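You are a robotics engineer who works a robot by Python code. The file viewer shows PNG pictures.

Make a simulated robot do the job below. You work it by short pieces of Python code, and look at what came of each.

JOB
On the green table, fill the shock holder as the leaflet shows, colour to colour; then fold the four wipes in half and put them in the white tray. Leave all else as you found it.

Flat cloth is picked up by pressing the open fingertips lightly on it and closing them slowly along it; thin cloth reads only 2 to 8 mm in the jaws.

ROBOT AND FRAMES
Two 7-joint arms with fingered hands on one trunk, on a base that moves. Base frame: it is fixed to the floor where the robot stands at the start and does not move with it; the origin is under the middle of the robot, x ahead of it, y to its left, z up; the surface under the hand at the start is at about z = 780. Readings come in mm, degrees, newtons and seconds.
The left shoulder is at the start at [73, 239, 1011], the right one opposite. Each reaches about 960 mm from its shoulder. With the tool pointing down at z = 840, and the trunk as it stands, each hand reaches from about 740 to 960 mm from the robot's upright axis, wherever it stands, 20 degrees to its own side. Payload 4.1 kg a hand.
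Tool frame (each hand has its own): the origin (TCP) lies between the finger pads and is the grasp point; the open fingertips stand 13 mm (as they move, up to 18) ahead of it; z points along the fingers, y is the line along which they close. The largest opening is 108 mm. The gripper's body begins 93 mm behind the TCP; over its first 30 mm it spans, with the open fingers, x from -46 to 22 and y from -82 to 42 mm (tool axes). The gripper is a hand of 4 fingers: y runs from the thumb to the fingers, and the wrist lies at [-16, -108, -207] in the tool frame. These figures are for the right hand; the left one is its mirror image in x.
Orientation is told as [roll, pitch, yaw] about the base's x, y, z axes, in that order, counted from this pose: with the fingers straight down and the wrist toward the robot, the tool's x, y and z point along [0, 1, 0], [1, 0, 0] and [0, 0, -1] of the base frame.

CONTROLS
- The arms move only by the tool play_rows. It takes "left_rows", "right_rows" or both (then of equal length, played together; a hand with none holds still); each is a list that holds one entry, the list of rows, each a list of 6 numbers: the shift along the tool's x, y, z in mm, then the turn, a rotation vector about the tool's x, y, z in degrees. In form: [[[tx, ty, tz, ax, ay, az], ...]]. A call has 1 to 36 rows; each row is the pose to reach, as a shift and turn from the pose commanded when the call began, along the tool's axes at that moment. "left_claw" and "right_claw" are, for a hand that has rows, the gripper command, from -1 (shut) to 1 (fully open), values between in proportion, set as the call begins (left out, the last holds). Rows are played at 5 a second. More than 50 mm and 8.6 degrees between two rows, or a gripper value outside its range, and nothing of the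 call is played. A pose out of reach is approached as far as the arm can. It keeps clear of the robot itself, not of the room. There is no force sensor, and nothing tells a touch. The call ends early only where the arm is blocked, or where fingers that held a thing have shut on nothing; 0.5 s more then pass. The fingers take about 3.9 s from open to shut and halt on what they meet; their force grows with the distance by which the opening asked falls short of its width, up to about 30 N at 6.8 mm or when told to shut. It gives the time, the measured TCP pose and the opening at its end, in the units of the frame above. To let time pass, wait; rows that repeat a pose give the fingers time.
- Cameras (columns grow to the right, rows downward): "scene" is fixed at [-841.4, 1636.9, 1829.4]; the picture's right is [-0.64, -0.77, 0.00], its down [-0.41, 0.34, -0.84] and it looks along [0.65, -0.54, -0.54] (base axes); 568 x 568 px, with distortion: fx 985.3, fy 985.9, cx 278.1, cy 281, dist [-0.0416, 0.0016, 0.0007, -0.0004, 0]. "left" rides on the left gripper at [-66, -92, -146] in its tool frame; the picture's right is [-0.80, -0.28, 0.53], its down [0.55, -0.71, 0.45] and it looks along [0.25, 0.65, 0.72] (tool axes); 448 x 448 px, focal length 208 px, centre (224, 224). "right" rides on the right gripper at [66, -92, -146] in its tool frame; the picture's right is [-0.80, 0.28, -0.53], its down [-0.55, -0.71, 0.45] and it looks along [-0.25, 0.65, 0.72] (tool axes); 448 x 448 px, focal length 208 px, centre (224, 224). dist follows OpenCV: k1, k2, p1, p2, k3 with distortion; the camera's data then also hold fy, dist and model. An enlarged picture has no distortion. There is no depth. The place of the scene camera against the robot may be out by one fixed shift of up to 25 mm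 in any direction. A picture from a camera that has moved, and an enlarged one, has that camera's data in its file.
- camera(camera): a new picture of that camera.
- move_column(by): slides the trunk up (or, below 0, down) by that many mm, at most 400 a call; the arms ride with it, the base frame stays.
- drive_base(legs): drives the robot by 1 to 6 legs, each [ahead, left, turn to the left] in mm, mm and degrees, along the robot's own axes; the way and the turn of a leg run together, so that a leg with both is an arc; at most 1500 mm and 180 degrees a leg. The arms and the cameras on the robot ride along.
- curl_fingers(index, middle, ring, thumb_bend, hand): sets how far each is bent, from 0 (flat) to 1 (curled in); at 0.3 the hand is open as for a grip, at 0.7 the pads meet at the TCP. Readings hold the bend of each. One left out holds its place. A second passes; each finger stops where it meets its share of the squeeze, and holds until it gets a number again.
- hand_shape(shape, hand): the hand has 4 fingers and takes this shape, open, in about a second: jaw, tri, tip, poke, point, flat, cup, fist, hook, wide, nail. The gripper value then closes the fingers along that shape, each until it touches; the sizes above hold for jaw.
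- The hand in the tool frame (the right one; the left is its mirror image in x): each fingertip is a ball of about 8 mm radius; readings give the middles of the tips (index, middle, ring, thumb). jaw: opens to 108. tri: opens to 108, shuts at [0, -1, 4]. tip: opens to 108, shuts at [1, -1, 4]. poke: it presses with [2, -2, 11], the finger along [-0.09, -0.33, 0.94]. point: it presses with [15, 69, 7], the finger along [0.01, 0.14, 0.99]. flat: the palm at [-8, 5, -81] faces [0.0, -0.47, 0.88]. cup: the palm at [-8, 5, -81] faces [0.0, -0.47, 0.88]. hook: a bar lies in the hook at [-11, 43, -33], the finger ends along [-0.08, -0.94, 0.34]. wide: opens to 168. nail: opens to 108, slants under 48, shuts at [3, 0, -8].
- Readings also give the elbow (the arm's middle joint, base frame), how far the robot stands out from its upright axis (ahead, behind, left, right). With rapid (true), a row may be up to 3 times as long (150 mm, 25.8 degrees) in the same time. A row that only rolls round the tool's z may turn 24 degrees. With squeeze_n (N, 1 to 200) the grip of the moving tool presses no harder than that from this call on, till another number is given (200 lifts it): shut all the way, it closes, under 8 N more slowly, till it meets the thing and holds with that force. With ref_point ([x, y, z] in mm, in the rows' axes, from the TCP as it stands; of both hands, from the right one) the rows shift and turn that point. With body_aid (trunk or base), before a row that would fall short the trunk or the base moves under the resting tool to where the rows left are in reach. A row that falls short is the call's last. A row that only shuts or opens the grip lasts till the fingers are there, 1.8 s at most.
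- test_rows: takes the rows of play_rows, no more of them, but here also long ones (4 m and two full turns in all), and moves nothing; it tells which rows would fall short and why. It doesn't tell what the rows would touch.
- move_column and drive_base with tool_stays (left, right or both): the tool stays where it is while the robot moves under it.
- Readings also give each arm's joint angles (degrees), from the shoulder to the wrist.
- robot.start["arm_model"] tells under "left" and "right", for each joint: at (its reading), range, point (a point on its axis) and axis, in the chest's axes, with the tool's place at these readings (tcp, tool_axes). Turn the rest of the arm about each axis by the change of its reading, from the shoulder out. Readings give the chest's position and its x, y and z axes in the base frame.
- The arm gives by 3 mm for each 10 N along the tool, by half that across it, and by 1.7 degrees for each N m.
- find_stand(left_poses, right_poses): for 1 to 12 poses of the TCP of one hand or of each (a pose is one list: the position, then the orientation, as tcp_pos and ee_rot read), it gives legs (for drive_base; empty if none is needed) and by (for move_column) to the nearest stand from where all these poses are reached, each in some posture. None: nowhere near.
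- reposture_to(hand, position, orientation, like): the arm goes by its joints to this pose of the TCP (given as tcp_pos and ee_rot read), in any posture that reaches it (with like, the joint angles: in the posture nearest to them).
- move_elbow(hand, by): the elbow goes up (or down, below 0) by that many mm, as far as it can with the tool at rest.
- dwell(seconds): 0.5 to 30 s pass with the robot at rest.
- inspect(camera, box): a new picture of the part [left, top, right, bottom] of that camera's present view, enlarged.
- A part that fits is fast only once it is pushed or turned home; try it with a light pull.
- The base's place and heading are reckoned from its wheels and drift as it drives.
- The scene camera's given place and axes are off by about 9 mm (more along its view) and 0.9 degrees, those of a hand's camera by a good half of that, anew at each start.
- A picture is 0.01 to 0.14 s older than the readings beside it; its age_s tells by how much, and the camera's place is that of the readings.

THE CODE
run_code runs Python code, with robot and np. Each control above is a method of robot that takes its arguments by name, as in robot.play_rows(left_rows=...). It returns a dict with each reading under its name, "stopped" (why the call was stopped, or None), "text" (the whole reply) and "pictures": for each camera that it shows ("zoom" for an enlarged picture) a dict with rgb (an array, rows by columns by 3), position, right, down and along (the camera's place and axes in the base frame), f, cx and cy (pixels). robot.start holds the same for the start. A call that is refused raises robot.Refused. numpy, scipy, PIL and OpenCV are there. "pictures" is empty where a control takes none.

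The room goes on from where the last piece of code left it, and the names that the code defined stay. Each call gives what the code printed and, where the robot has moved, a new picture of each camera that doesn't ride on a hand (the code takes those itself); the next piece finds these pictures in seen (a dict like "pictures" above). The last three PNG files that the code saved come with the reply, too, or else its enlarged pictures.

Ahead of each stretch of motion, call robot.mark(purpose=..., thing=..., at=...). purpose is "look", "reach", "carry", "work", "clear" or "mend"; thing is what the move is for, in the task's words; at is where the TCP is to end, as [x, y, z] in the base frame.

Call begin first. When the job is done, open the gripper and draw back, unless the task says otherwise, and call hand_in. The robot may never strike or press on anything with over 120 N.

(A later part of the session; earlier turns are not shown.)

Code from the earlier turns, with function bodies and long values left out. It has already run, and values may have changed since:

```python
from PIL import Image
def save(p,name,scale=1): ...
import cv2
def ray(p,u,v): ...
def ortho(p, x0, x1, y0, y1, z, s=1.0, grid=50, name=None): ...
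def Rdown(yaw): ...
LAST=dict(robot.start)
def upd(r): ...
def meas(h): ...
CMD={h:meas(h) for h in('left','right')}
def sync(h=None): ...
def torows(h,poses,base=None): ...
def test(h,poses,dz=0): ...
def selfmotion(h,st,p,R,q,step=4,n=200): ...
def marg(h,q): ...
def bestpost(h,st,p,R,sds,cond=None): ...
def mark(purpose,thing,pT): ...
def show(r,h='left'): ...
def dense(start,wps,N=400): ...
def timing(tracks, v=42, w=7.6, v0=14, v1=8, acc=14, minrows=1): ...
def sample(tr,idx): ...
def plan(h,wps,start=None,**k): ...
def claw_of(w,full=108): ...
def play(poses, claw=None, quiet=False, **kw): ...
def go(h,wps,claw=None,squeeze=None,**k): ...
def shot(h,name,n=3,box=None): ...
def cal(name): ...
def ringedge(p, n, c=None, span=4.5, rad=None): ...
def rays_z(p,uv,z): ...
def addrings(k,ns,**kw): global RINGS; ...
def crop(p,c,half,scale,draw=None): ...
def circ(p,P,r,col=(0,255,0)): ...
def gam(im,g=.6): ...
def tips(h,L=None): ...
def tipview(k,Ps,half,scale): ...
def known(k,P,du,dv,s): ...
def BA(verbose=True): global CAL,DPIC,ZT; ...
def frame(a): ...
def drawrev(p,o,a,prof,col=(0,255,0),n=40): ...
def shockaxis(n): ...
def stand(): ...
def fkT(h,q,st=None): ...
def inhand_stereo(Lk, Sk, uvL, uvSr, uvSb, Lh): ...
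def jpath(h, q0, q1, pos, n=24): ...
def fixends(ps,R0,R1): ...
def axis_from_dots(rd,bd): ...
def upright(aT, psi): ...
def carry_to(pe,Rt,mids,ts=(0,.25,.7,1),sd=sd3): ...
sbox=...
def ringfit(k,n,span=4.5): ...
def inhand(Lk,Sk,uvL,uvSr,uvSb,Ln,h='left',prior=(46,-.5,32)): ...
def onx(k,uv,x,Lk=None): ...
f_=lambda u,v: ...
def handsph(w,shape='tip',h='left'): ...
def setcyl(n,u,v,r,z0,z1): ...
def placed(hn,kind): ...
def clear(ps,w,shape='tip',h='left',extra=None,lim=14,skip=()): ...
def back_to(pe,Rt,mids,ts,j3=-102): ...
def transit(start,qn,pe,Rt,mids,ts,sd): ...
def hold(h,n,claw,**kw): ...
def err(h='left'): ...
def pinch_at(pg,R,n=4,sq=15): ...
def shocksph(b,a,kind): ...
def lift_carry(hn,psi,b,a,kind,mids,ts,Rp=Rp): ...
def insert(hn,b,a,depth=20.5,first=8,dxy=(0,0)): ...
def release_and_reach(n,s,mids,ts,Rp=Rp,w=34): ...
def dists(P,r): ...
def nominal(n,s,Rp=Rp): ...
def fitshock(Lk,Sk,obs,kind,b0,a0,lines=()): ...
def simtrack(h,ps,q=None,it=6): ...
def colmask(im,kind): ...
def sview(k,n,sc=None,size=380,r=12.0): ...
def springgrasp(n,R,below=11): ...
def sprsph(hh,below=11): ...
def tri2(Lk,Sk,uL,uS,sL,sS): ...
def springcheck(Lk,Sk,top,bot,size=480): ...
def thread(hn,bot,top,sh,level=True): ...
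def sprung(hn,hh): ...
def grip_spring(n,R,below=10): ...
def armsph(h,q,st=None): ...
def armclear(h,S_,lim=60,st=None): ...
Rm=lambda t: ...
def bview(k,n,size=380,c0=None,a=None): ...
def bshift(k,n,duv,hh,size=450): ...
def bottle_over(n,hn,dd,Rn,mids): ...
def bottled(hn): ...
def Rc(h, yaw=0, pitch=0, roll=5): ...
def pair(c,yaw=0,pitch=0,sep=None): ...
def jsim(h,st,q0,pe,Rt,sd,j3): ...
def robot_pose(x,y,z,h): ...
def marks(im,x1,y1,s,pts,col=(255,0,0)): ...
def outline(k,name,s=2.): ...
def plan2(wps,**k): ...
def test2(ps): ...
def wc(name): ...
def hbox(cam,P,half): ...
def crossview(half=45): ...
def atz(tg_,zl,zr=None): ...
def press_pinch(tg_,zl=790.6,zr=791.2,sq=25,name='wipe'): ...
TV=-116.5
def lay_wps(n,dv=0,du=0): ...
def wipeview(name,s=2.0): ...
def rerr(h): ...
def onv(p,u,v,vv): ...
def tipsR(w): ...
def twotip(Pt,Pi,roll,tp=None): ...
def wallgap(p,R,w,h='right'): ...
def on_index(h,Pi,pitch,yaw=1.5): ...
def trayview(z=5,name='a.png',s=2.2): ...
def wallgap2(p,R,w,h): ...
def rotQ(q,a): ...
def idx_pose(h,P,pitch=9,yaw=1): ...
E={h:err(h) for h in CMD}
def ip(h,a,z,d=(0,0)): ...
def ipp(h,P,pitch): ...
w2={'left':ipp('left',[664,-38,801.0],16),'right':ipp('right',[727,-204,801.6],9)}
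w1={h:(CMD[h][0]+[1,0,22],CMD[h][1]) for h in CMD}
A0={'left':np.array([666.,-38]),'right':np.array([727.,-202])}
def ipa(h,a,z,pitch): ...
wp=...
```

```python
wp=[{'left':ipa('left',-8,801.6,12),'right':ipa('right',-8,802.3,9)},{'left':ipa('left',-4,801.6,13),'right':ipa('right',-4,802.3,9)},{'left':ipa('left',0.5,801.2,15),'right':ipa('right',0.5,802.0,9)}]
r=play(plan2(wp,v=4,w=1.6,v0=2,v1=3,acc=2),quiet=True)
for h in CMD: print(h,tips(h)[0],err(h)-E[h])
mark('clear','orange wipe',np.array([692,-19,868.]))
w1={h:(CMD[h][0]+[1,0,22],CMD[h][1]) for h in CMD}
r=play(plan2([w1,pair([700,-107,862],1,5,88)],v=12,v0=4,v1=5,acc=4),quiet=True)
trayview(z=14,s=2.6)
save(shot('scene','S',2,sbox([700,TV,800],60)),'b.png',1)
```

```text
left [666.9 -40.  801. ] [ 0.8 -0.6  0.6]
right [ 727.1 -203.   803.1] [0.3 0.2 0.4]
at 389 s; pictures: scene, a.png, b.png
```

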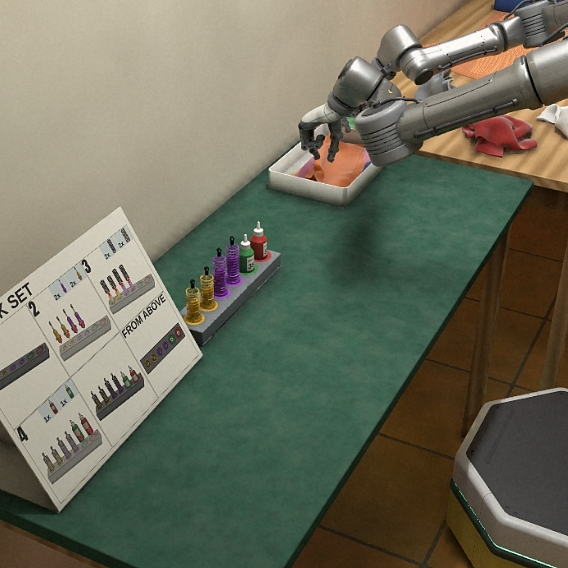

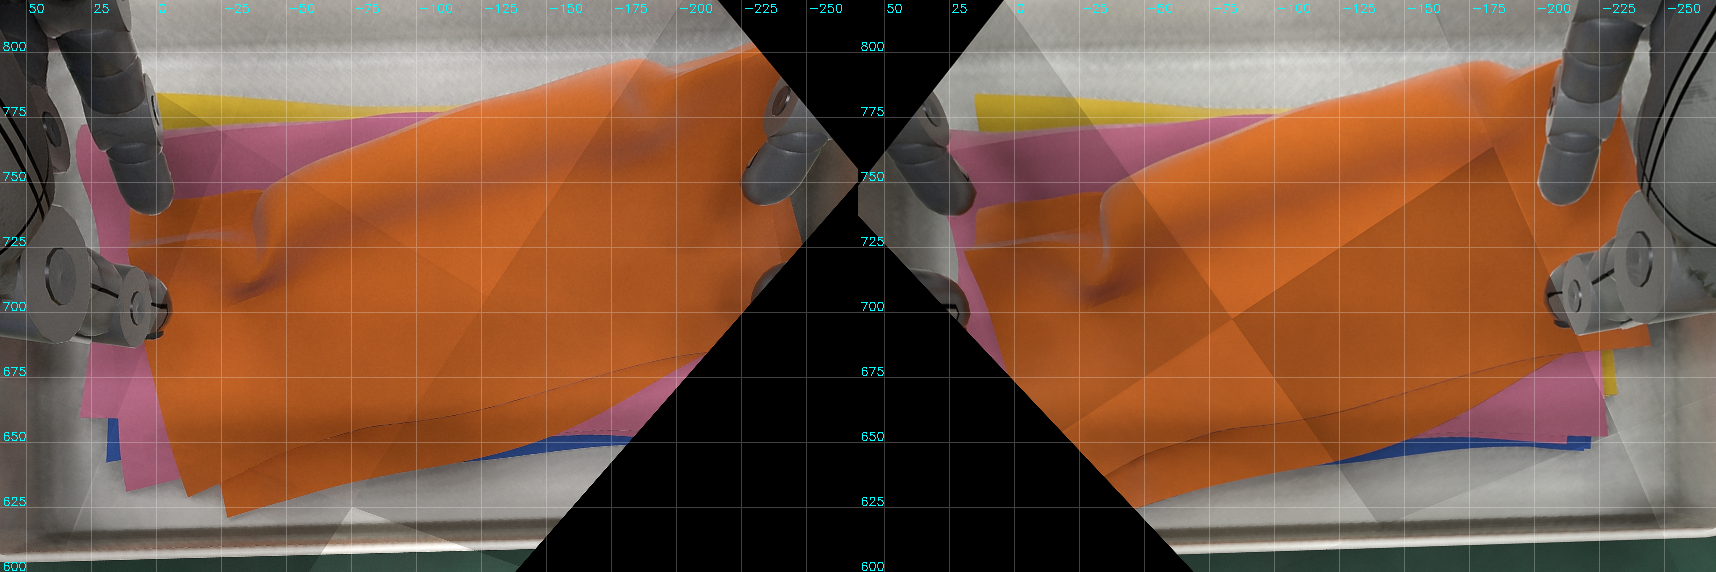

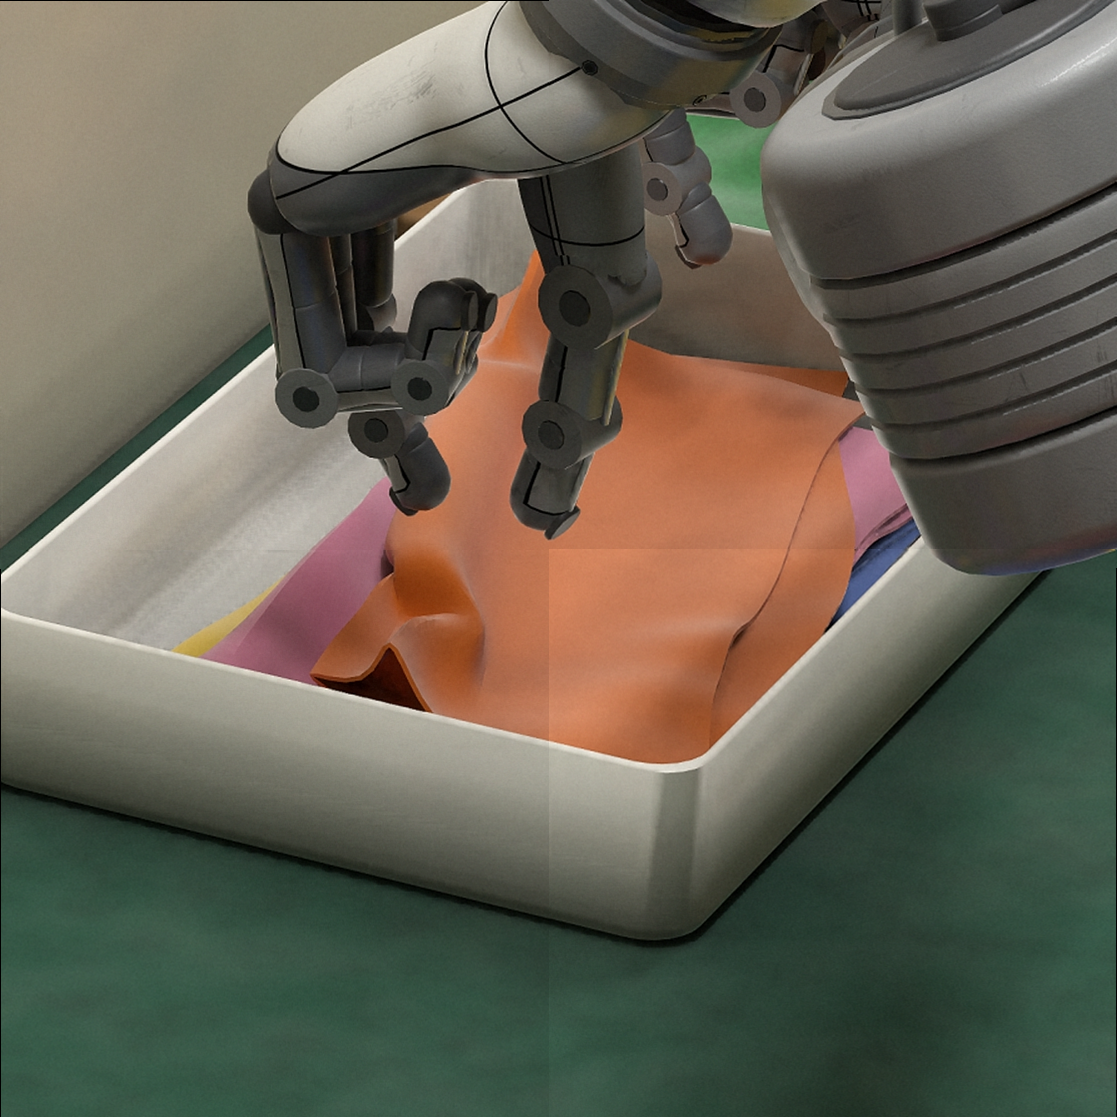

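```python
a=shot('left','tmpL',2,hbox('left',np.array([780,-205,815.]),48));b=shot('right','tmpR',2,hbox('right',np.array([725,-10,812.]),48))
c_=shot('right','tmpR2',2,hbox('right',np.array([780,-205,815.]),48))
Image.fromarray(np.hstack([cv2.resize(gam(x['rgb'],.8),(640,640)) for x in(a,b,c_)])).save('a.png')
print(a['rgb'].shape,b['rgb'].shape,cal('tmpL')['position'],cal('tmpR')['position'])
p=cal('S')
def onv(p,u,v,vv):
    o,d=ray(p,u,v);return o+d*(vv-o[1])/d[1]
print([onv(p,535,250,vv).round() for vv in(-215,-225,-235)],[onv(p,388,645,vv).round() for vv in(-12,-5)],[onv(p,310,678,vv).round() for vv in(-12,-5)])
```

```text
(878, 878, 3) (878, 878, 3) [ 627.3  -76.4 1017.5] [ 620.2 -143.4 1023.4]
[array([ 755., -215.,  837.]), array([ 760., -225.,  833.]), array([ 764., -235.,  828.])] [array([703., -12., 820.]), array([700.,  -5., 824.])] [array([724., -12., 806.]), array([721.,  -5., 809.])]
at 389 s; pictures: a.png
```

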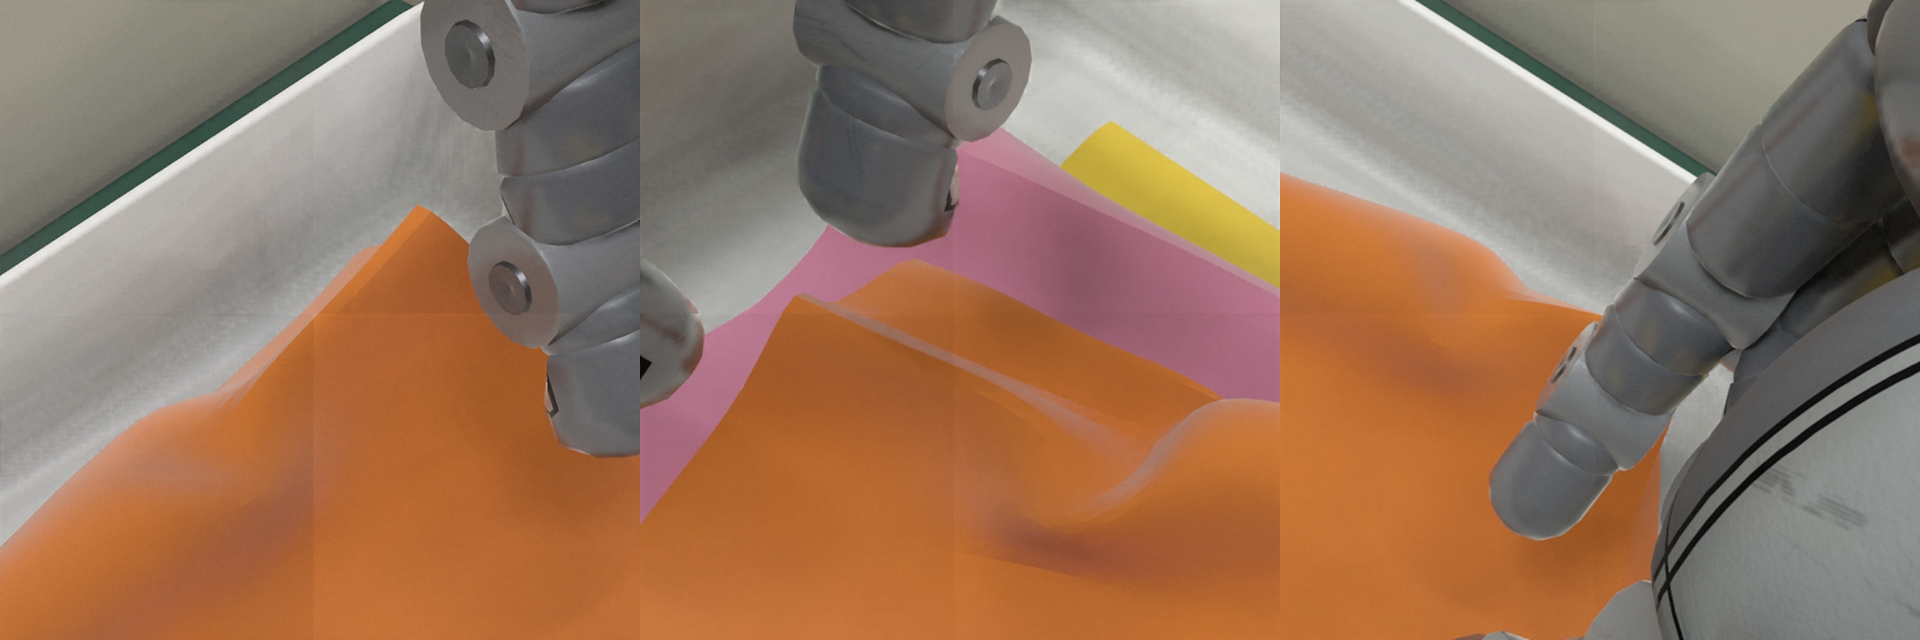

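```python
E={h:err(h) for h in CMD}
wp=[{'left':ipp('left',[716,-14,838],6),'right':ipp('right',[746,-198,834],1)},
    {'left':ipp('left',[715,-14,822],6),'right':ipp('right',[762,-199,825],1)},
    {'left':ipp('left',[715,-14,810],6),'right':ipp('right',[778,-199,815],1)},
    {'left':ipp('left',[715,-14,803.5],6),'right':ipp('right',[781,-199,806],1)}]
for w_ in wp: print([wallgap2(*w_[h],17,h) for h in w_])
ps=plan2(wp,v=7,v0=5,v1=2.5,acc=3);print(len(ps['left']),test2(ps)[:30])
mark('work','orange wipe',wp[-1]['right'][0])
r=play(ps,quiet=True)
for h in CMD: print(h,tips(h)[0],err(h)-E[h])
crossview(70);Image.open('a.png').save('c.png')
save(shot('scene','S',2,sbox([700,TV,800],60)),'b.png',1)
```

```text
[[43.8, 233.5, 75.8, 60.4], [232.1, 40.6, 53.1, 80.7]]
[[30.6, 226.6, 71.4, 54.8], [227.5, 32.1, 34.9, 90.6]]
[[22.4, 219.1, 67.2, 51.9], [221.7, 23.8, 16.8, 99.0]]
[[19.1, 215.2, 65.5, 49.2], [216.5, 17.3, 11.8, 97.9]]
13 every row is in reach
left fin
left [714.9 -14.9 803.5] [-0.1 -0.9  0. ]
right [ 779.8 -200.8  808. ] [-0.3 -0.7  0.1]
at 392 s; pictures: scene, a.png, c.png, b.png
```

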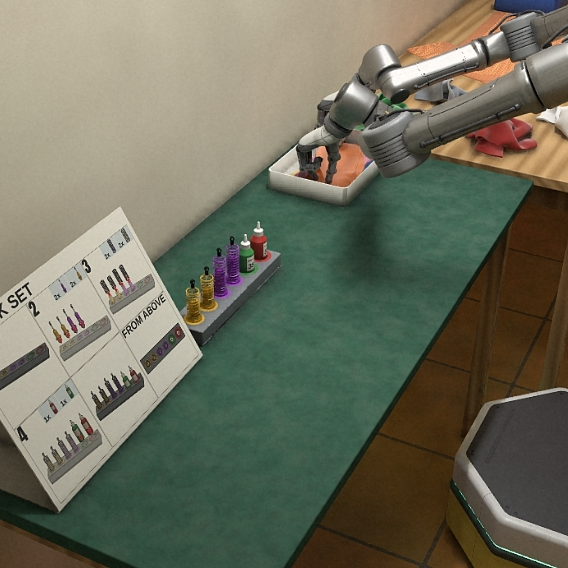

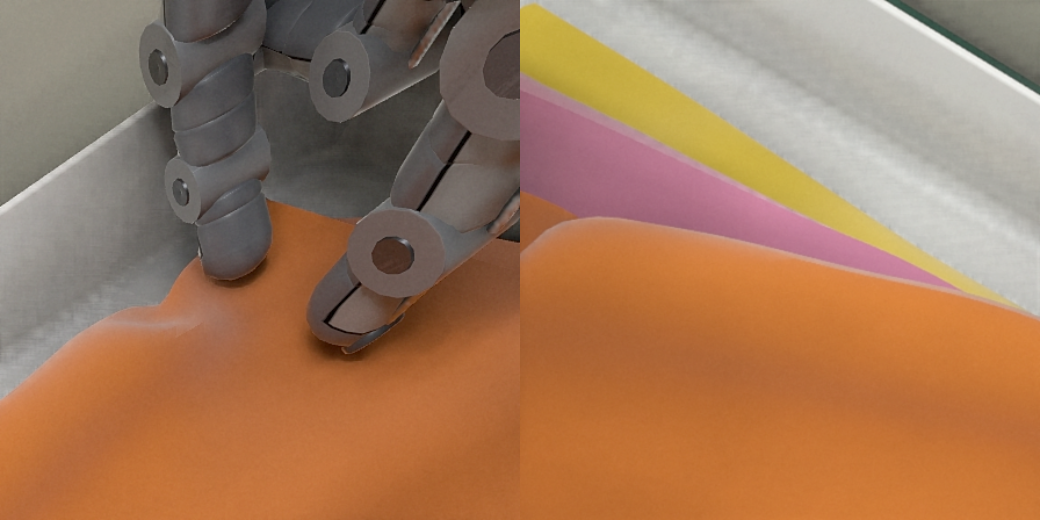

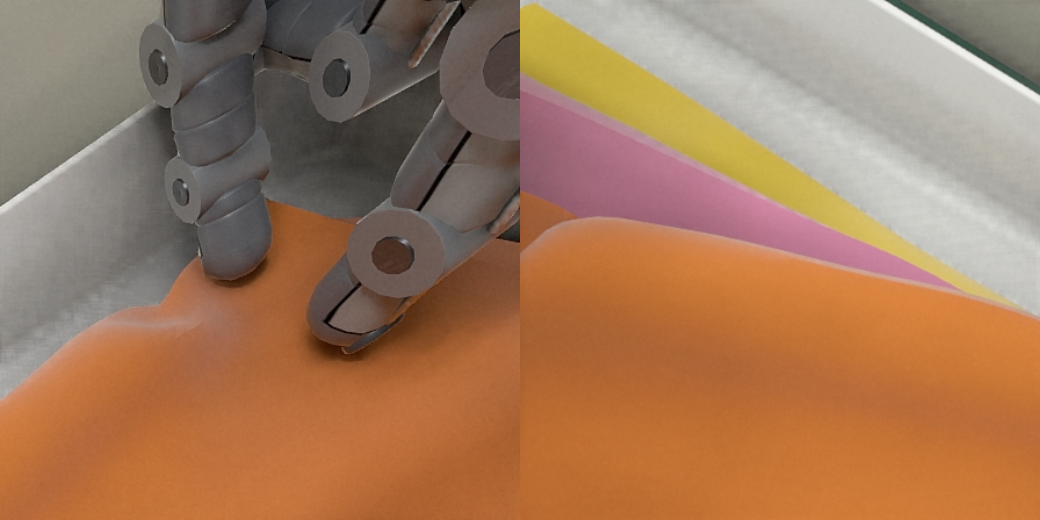

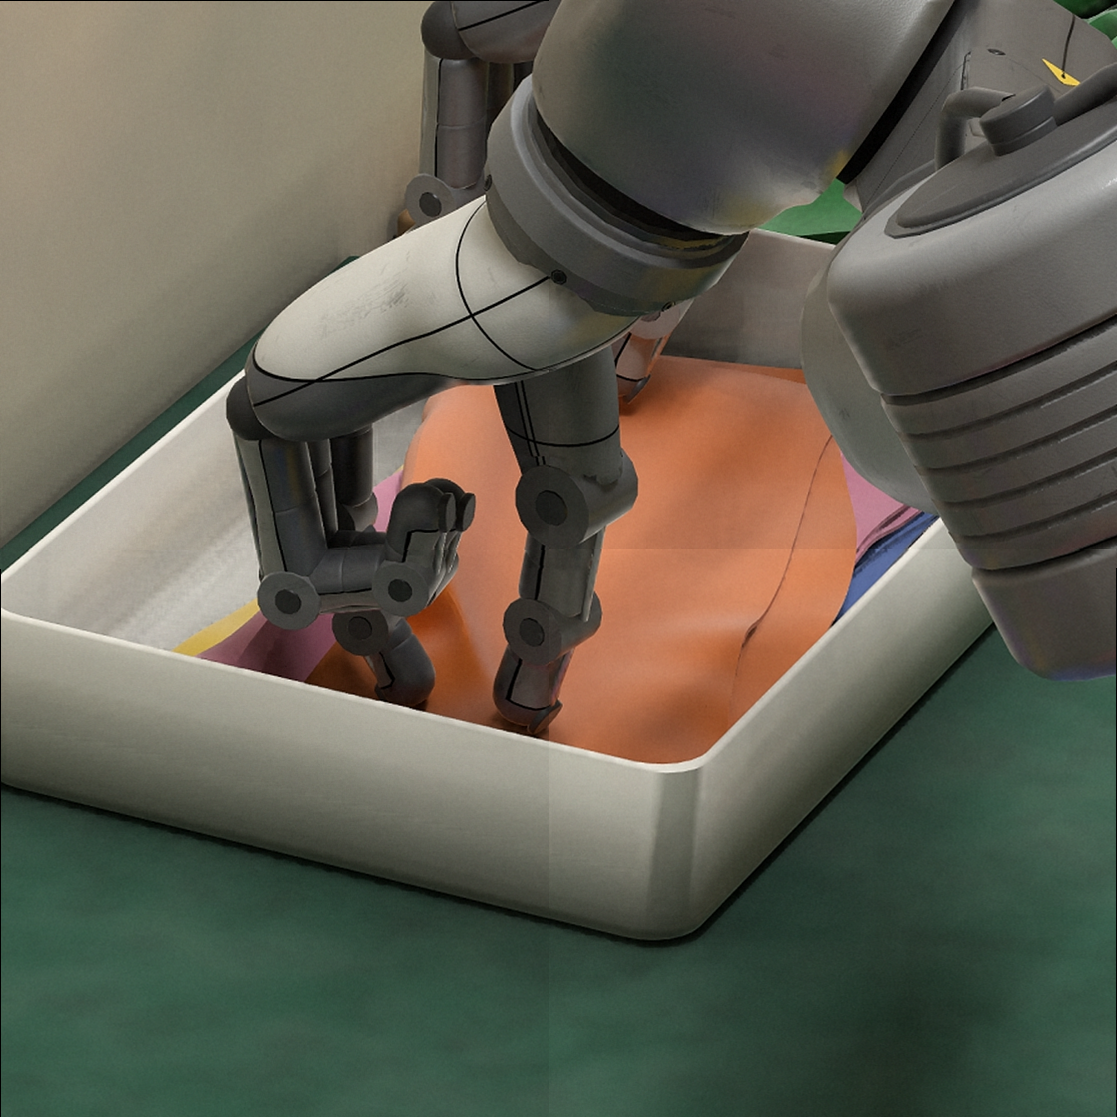

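```python
w1={'left':ipp('left',[715,-14,801.5],7),'right':ipp('right',[779,-199,799.5],7)}
print([wallgap2(*w1[h],17,h) for h in w1])
r=play(plan2([w1],v=3,w=2,v0=3,v1=2,acc=3),quiet=True)
for h in CMD: print(h,tips(h)[[0,3]],err(h)-E[h])
mark('clear','orange wipe',np.array([700,-19,862.]))
w1={h:(CMD[h][0]+[0,0,26],CMD[h][1]) for h in CMD}
r=play(plan2([w1,pair([705,-100,864],1,5,88)],v=12,v0=4,v1=5,acc=4),quiet=True)
trayview(z=14,s=2.6)
save(shot('scene','S',2,sbox([700,TV,800],60)),'b.png',1)
```

```text
[[18.2, 215.0, 64.3, 49.6], [216.6, 13.9, 7.4, 102.6]]
left [[715.2 -14.3 801.7]
 [680.5 -13.1 806.3]] [ 0.2 -0.3  0.1]
right [[ 777.7 -199.1  800.3]
 [ 744.5 -199.   805.1]] [0.2 0.2 0.9]
at 396 s; pictures: scene, a.png, b.png
```

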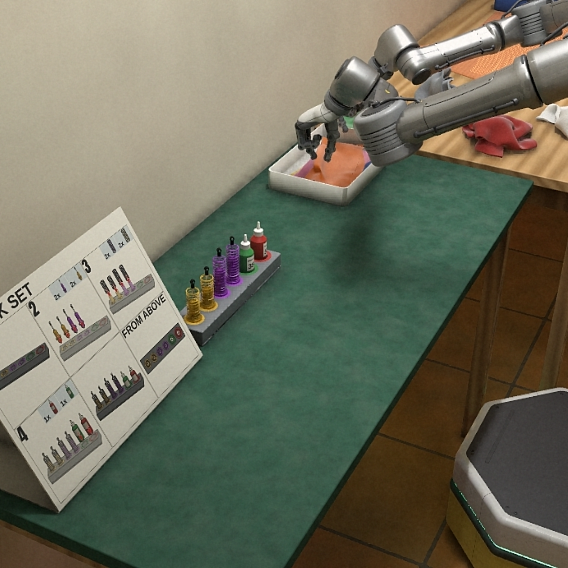

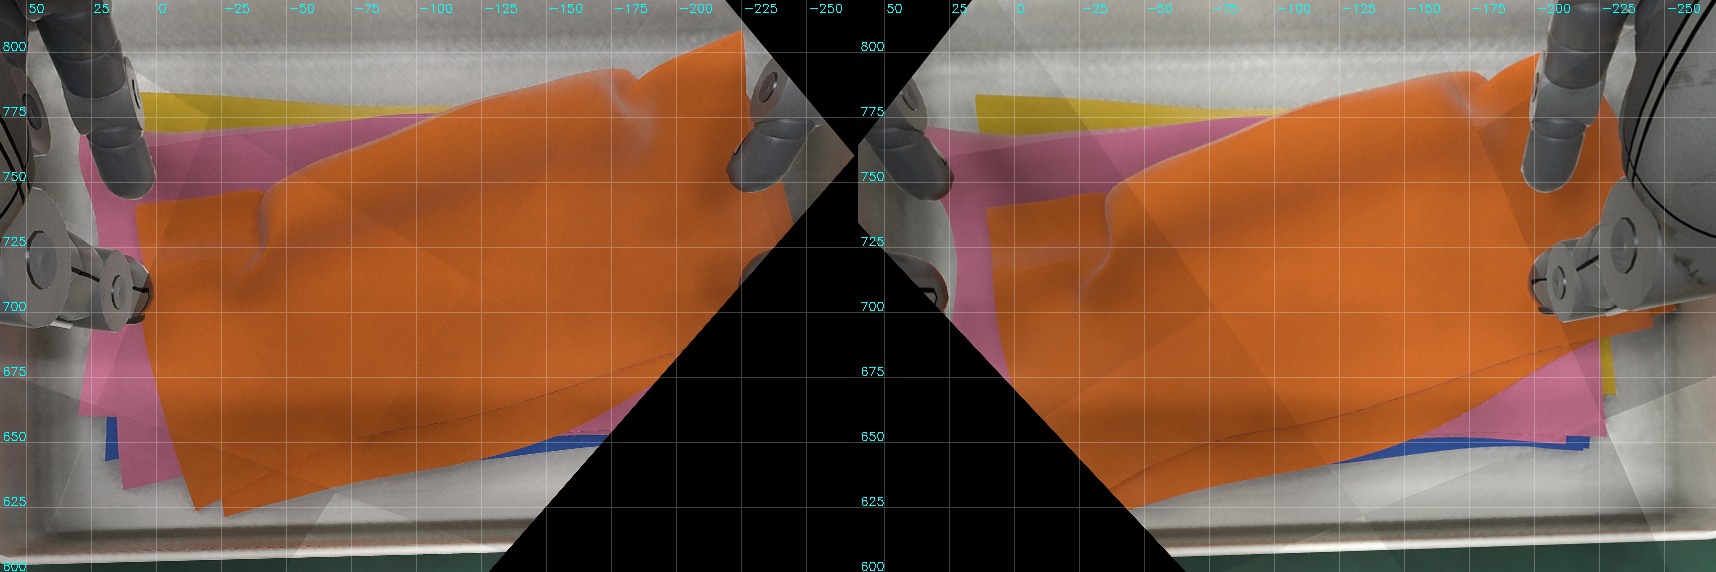

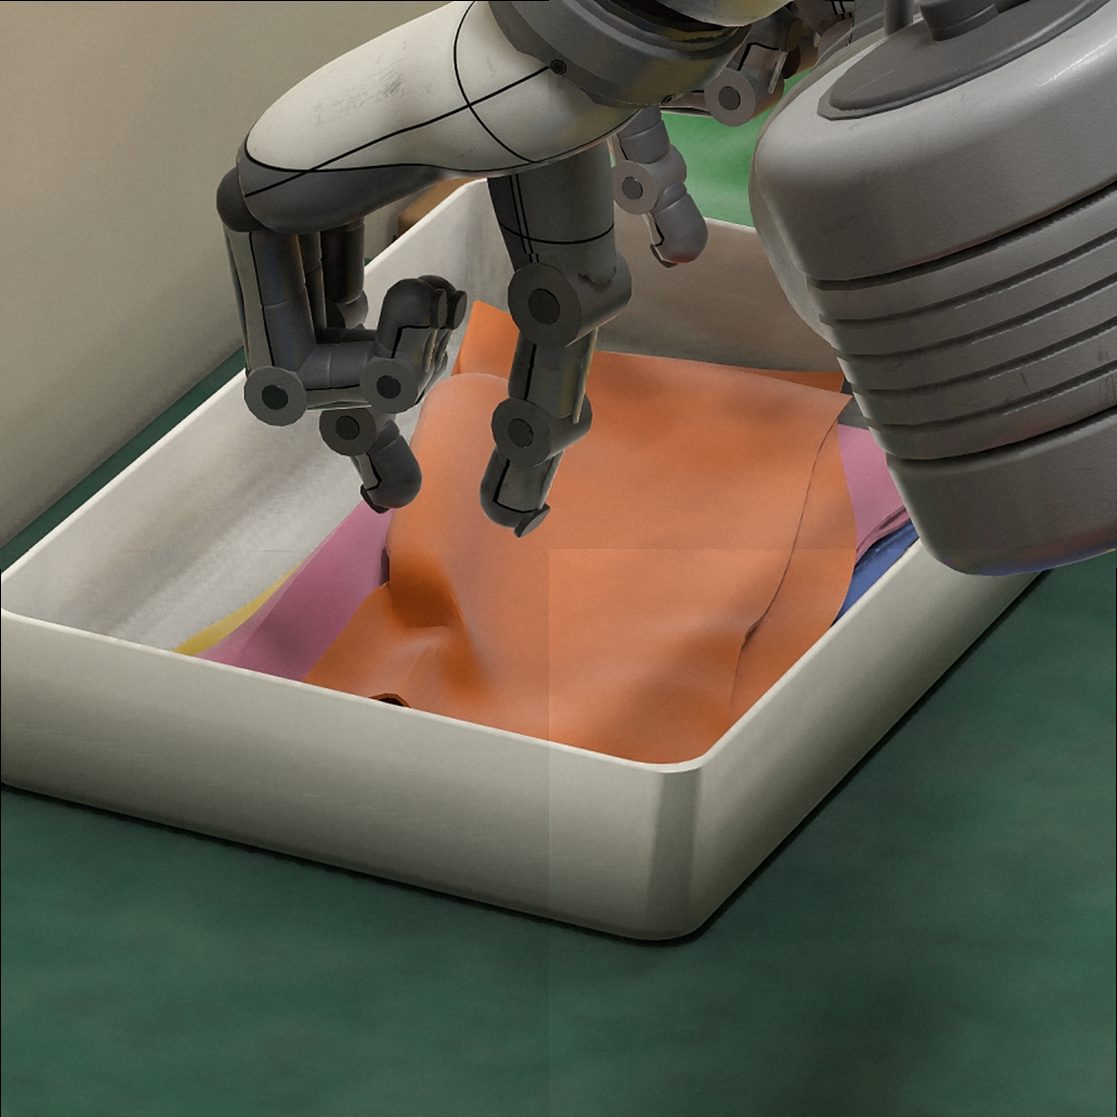

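```python
a=shot('left','Lc',2,hbox('left',np.array([665,14,790.]),40))
Image.fromarray(ortho(cal('Lc'),610,720,-30,60,790,8,10)).save('a.png');print(cal('Lc')['position'])
for Pt,Pi in(([642,5,795],[681,23,794.5]),([644,6,795],[662,24,794.5])):
    (p,R),x=twotip(Pt,Pi,16);print(p,x,wallgap2(p,R,x[2],'right'))
(pA,RA),xA=twotip([642,5,795],[681,23,794.5],16)
lp=(np.array([545,255,900.]),Rc('left',0,5))
wps=[{'left':(np.array([665,95,897.]),Rc('left',0,6)),'right':(np.array([695,-105,868.]),Rc('right',6,3,9))},
     {'left':(np.array([575,225,902.]),Rc('left',0,5)),'right':(pA+[8,-16,45],RA)},
     {'left':lp,'right':(pA+[1,-2,11],RA)}]
ps=plan2(wps,v=24,v0=6,v1=3,acc=5);print(len(ps['left']),test2(ps)[:60])
for i in range(len(ps['left'])):
    SL=handsph(20,'tip','left');SR=handsph(27,'tip','right');a=ps['left'][i];b=ps['right'][i]
    A=a[0]+SL[:,:3]@a[1].T;Bq=b[0]+SR[:,:3]@b[1].T
    print(i,a[0].round(),b[0].round(),(np.linalg.norm(A[:,None]-Bq[None],axis=2)-SL[:,3][:,None]-SR[:,3][None]).min().round(),min(wallgap2(*a,20,'left')),wallgap2(*b,27,'right'))
```

```text
[ 632.1  -69.1 1019.8]
[661.8  13.1 798.5] [23.9 -2.  24. ] [14.1, 168.8, 96.4, 8.5]
[654.2  13.6 798. ] [48.  -3.6  6.5] [9.9, 148.9, 91.1, 14.8]
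17 every row is in reach
left fingertips at the last pose, as n
0 [702.  -5. 867.] [ 706. -182.  865.] 30.0 51.0 [220.1, 69.2, 77.1, 65.8]
1 [699.   7. 872.] [ 705. -173.  866.] 35.0 45.0 [210.9, 75.0, 78.3, 65.4]
2 [694.  23. 878.] [ 703. -160.  867.] 41.0 39.4 [198.4, 83.5, 80.0, 64.7]
3 [687.  43. 885.] [ 701. -145.  868.] 50.0 39.7 [182.5, 95.1, 82.0, 63.4]
4 [679.  64. 892.] [ 699. -128.  868.] 60.0 47.0 [165.6, 108.1, 84.3, 61.7]
5 [670.  85. 896.] [ 696. -111.  868.] 70.0 58.6 [148.5, 122.0, 86.7, 59.5]
6 [660. 106. 898.] [693. -94. 868.] 81.0 62.4 [130.9, 136.7, 89.3, 56.9]
7 [648. 126. 899.] [689. -76. 866.] 93.0 59.5 [111.9, 152.5, 92.0, 53.3]
8 [636. 146. 900.] [685. -58. 863.] 107.0 57.9 [92.6, 167.2, 94.8, 48.9]
9 [623. 165. 901.] [681. -41. 860.] 122.0 58.1 [74.0, 180.5, 97.7, 43.9]
10 [609. 184. 901.] [677. -25. 855.] 137.0 57.8 [56.7, 185.2, 100.1, 38.6]
11 [594. 202. 902.] [673. -12. 849.] 153.0 56.1 [41.8, 186.7, 100.7, 33.3]
12 [580. 220. 902.] [670.  -2. 843.] 167.0 56.8 [30.2, 188.5, 100.9, 28.4]
13 [567. 234. 902.] [667.   4. 833.] 181.0 59.3 [22.6, 187.0, 100.0, 22.2]
14 [556. 245. 901.] [665.   8. 822.] 193.0 62.3 [18.7, 182.3, 99.2, 17.4]
15 [549. 251. 900.] [663.  10. 814.] 202.0 65.2 [16.6, 177.7, 98.7, 14.4]
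16 [545. 255. 900.] [663.  11. 809.] 207.0 66.9 [15.6, 175.3, 98.0, 13.7]
at 396 s; pictures: scene, a.png
```

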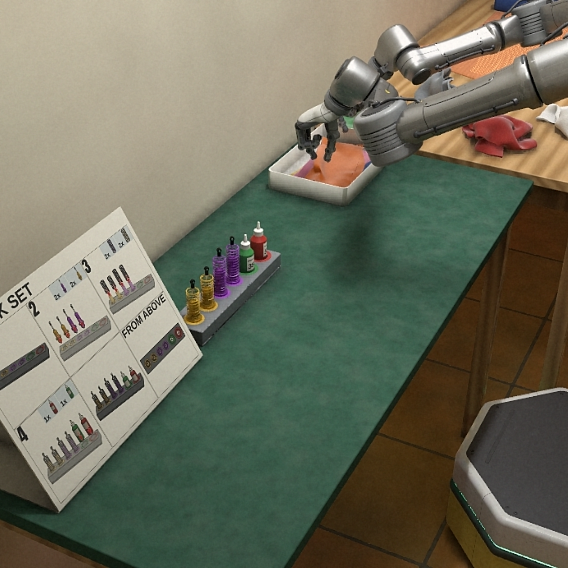

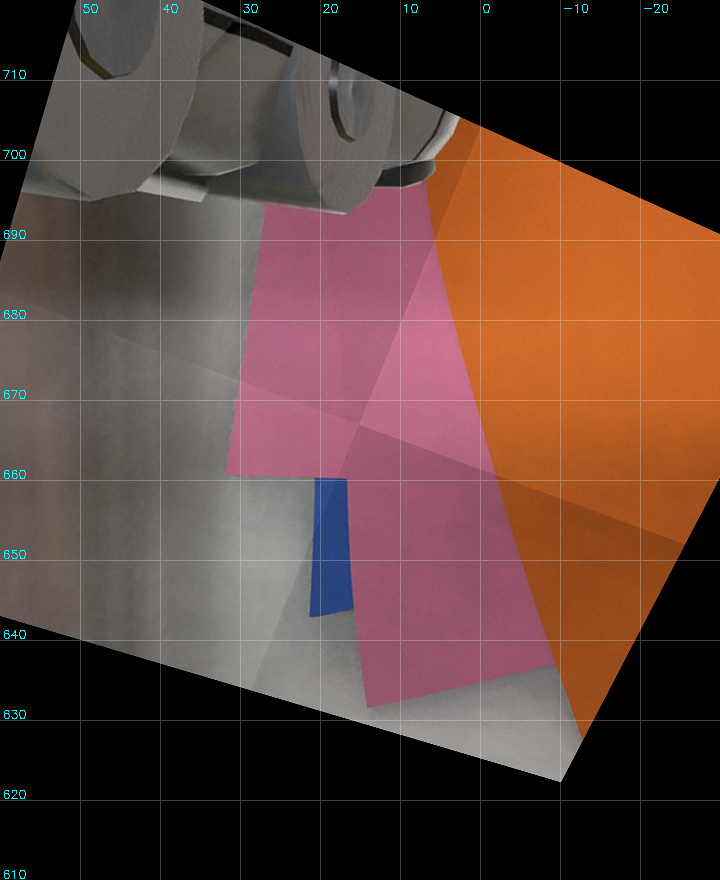

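```python
PT0,PI0=np.array([643,3,795.]),np.array([686,24,794.5])
(pA,RA),xA=twotip(PT0,PI0,16);print(xA)
wps=[{'left':(np.array([665,95,897.]),Rc('left',0,6)),'right':(np.array([695,-105,868.]),Rc('right',6,3,9))},
     {'left':(np.array([575,225,902.]),Rc('left',0,5)),'right':(pA+[8,-16,45],RA)},
     {'left':lp,'right':(pA+[1,-2,11],RA)}]
ps=plan2(wps,v=24,v0=6,v1=3,acc=5)
mark('mend','pink wipe',pA)
r=play(ps,claw={'right':claw_of(32),'left':claw_of(60)})
print(tips('right')[[0,3]],LAST['right_fingertips'])
a=shot('right','Rc',2,hbox('right',np.array([665,14,795.]),46))
b=shot('left','Lc2',2,hbox('left',np.array([675,10,805.]),40))
Image.fromarray(np.hstack([cv2.resize(gam(x_['rgb'],.8),(800,800)) for x_ in(a,b)])).save('b.png')
Image.fromarray(ortho(cal('Rc'),610,720,-30,60,790,8,10)).save('a.png');print(cal('Rc')['position'])
```

```text
[24.6 -1.8 28.9]
t 400.1 stopped None | left [544.6 254.6 900.2] err [-0.4 -0.4  0.2] [0.1 0.2 0.2] w 59.8 q [38.1, 65.8, -66.4, 126.7, 28.3, -64.9, 80.6] elb [ 253.4  560.4 1167. ] chest [1.2, 3.5, 1281.8]
t 400.1 stopped None | right [665.8  11.1 809.8] err [0.1 0.2 0.2] [-0.1 -0.1 -0.3] w 30.4 q [45.2, 29.3, -67.4, 86.8, 33.1, -42.1, 55.1] elb [ 366.  -357.8 1056. ] chest [1.2, 3.5, 1281.8]
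[[687.1  22.2 806.5]
 [644.8   0.5 805. ]] [[0.1, 23.9, 4.3], [-8.7, -4.6, -51.5], [-26.5, -7.9, -60.5], [-2.1, -23.6, 3.6]]
[565.8  -9.2 968.5]
at 400 s; pictures: scene, b.png, a.png
```

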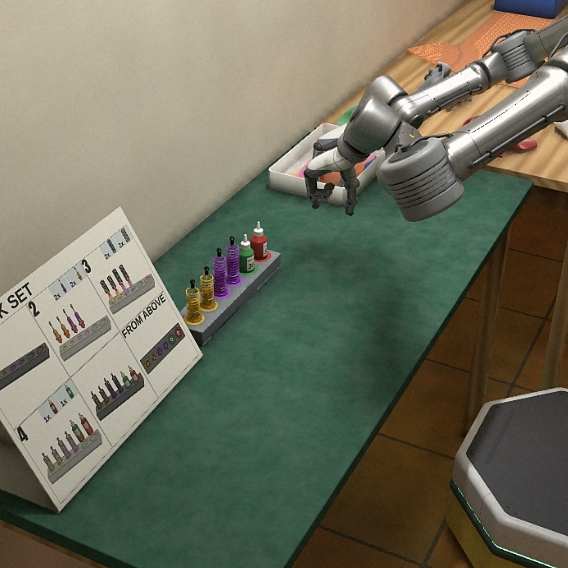

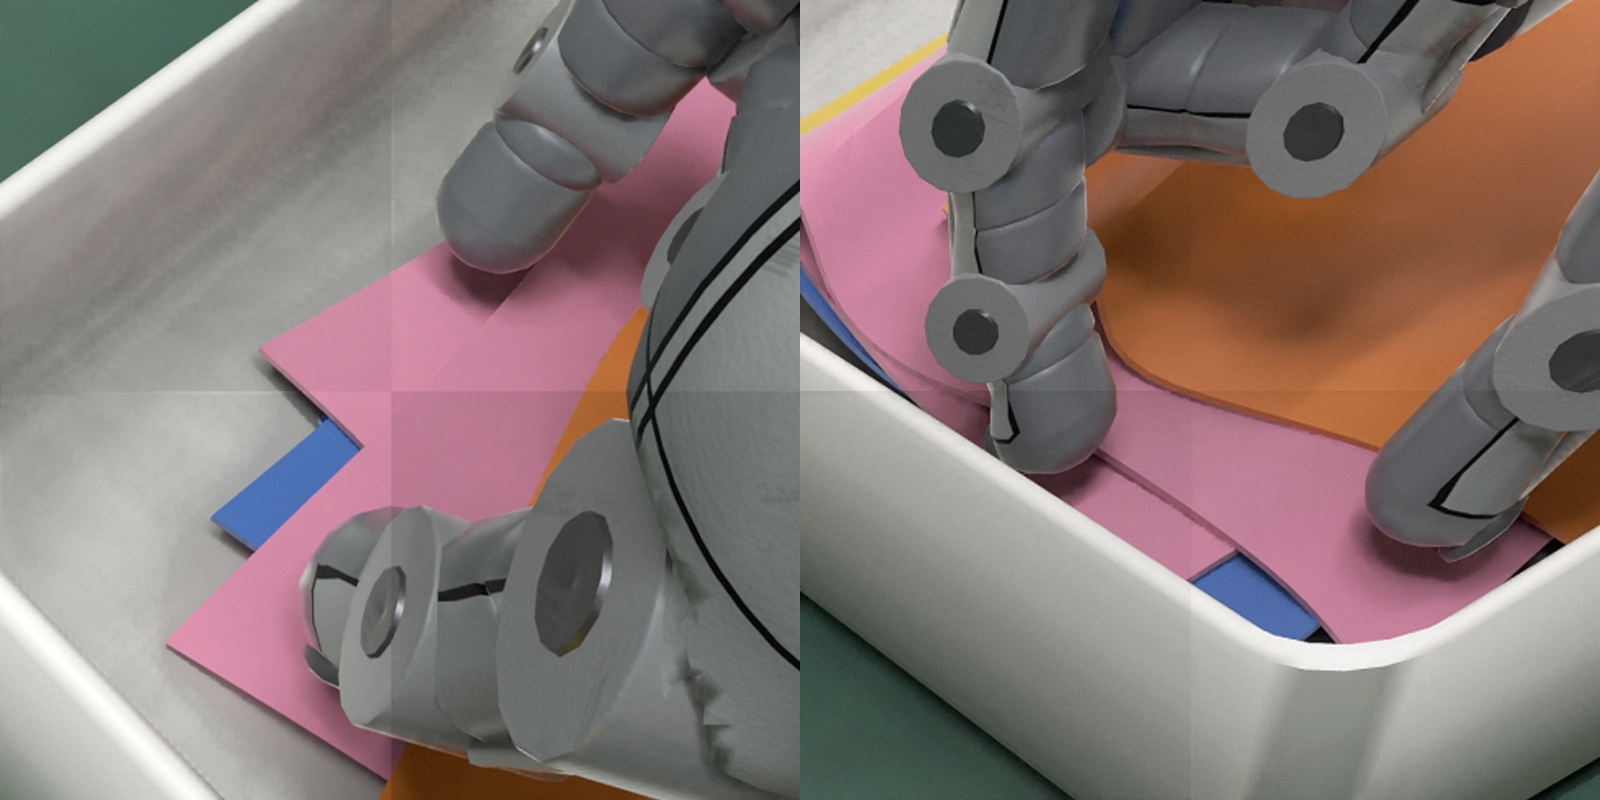

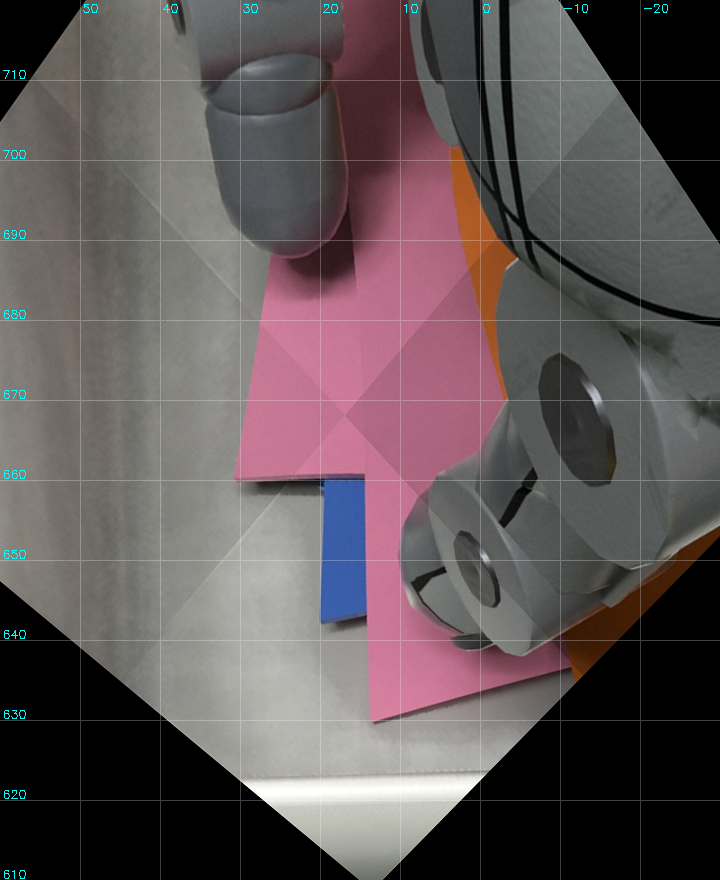

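```python
e0=err('right')
tp=(np.array(LAST['right_fingertips'][0]),np.array(LAST['right_fingertips'][3]))
PT0,PI0=np.array([644,2.5,794.2]),np.array([686.5,23,793.3])
(pA,RA),xA=twotip(PT0,PI0,16,tp)
r=go('right',[(pA-e0,RA)],v=4,v0=3,v1=2,acc=3)
print(tips('right')[[0,3]],LAST['right_fingertips'],err('right')-e0)
a=shot('right','Rc',2,hbox('right',np.array([665,14,795.]),46))
b=shot('left','Lc2',2,hbox('left',np.array([675,10,805.]),40))
Image.fromarray(np.hstack([cv2.resize(gam(x_['rgb'],.8),(800,800)) for x_ in(a,b)])).save('b.png')
```

```text
t 401.2 stopped None | right [665.7  12.9 799.7] err [0.3 0.4 2. ] [ 0.2 -0.4  0. ] w 30.7 q [45.8, 27.9, -67.8, 84.6, 34.9, -43.4, 55.3] elb [ 369.1 -348.2 1055. ] chest [0.8, 3.3, 1281.9]
[[685.7  23.2 795.9]
 [644.3   2.7 795.9]] [[0.6, 22.5, 3.9], [-8.7, -4.6, -51.5], [-26.5, -7.9, -60.5], [-2.1, -23.6, 3.6]] [0.3 0.2 1.9]
at 401 s; pictures: scene, b.png
```

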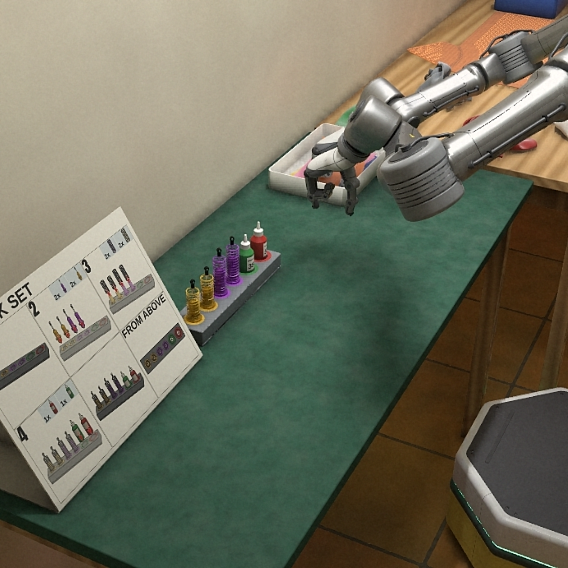

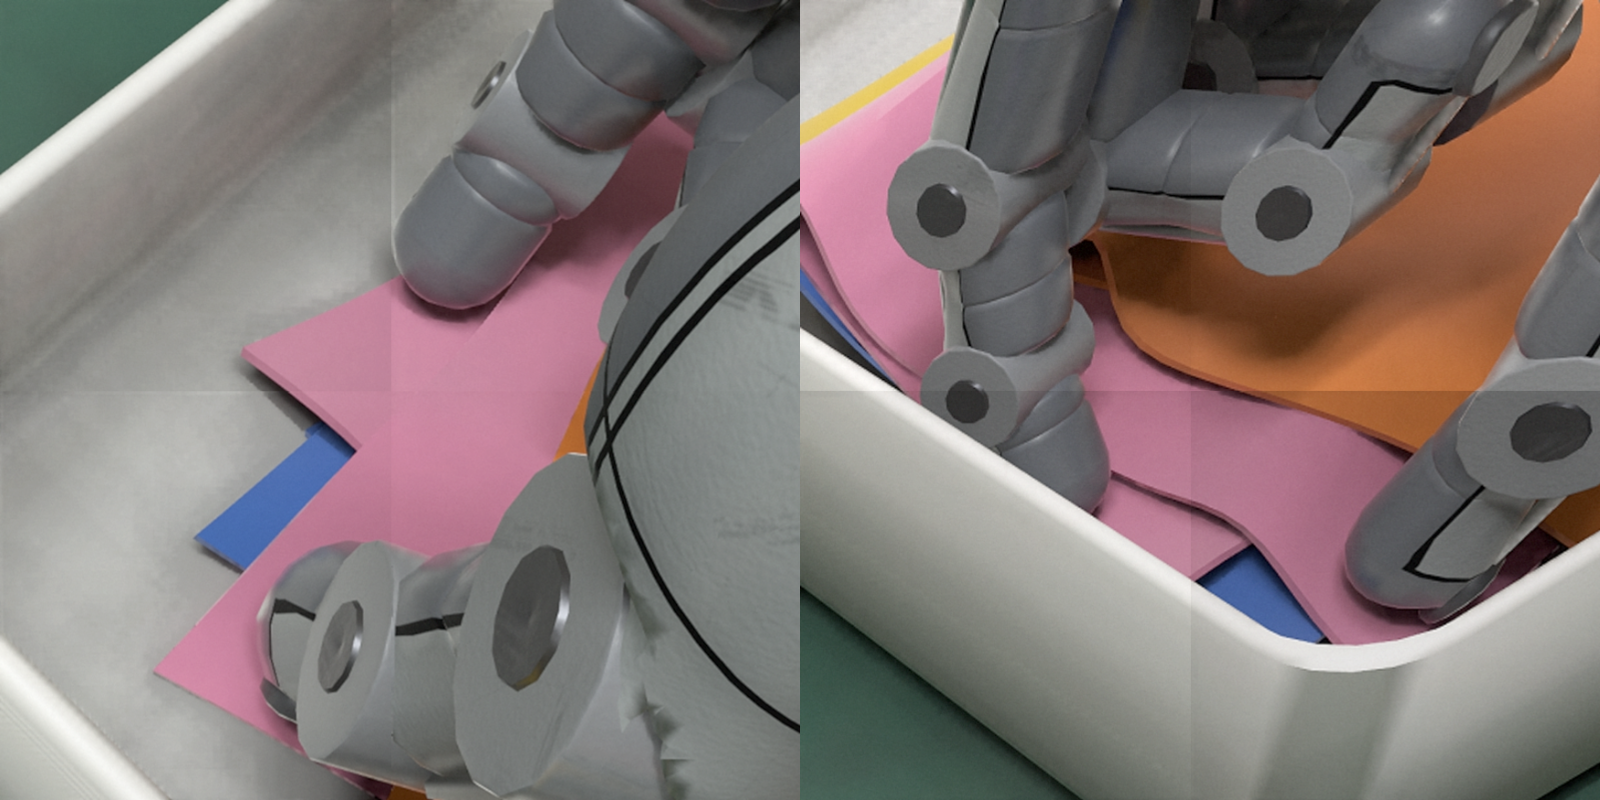

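```python
PT1,PI1=np.array([644.5,3,794.4]),np.array([665.5,23.5,793.3])
rows=[]
for k in range(1,5):
    a=k/4;(p,R),x=twotip(PT0+(PT1-PT0)*a,PI0+(PI1-PI0)*a,16);rows.append((p-e0,R))
print(x,wallgap2(*rows[-1],12,'right'))
r=play({'right':rows+[rows[-1]]},claw=claw_of(13),squeeze_n=20)
if r['stopped']: sync('right')
print(tips('right')[[0,3]],LAST['right_fingertips'],err('right')-e0)
a=shot('right','Rc',2,hbox('right',np.array([655,14,795.]),46))
b=shot('left','Lc2',2,hbox('left',np.array([690,10,805.]),40))
Image.fromarray(np.hstack([cv2.resize(gam(x_['rgb'],.8),(800,800)) for x_ in(a,b)])).save('b.png')
Image.fromarray(ortho(cal('Rc'),610,720,-30,60,790,8,10)).save('a.png')
```

```text
[46.1 -1.9 10.4] [9.9, 152.9, 88.3, 15.4]
t 402.6 stopped None | right [655.8  11.7 797.7] err [-0.2 -0.1  0.7] [0.  0.3 0. ] w 11.6 q [56.6, 32.3, -80.2, 81.9, 67.7, -28.6, 22.0] elb [ 408.9 -356.8 1117. ] chest [1.1, 3.4, 1280.4]
[[659.   19.1 796.8]
 [648.7   6.2 796.8]] [[2.4, 7.5, 1.9], [-8.8, -3.8, -57.2], [-26.7, -8.2, -64.7], [1.1, -8.9, 1.0]] [-0.3 -0.3  0.5]
at 403 s; pictures: scene, b.png, a.png
```

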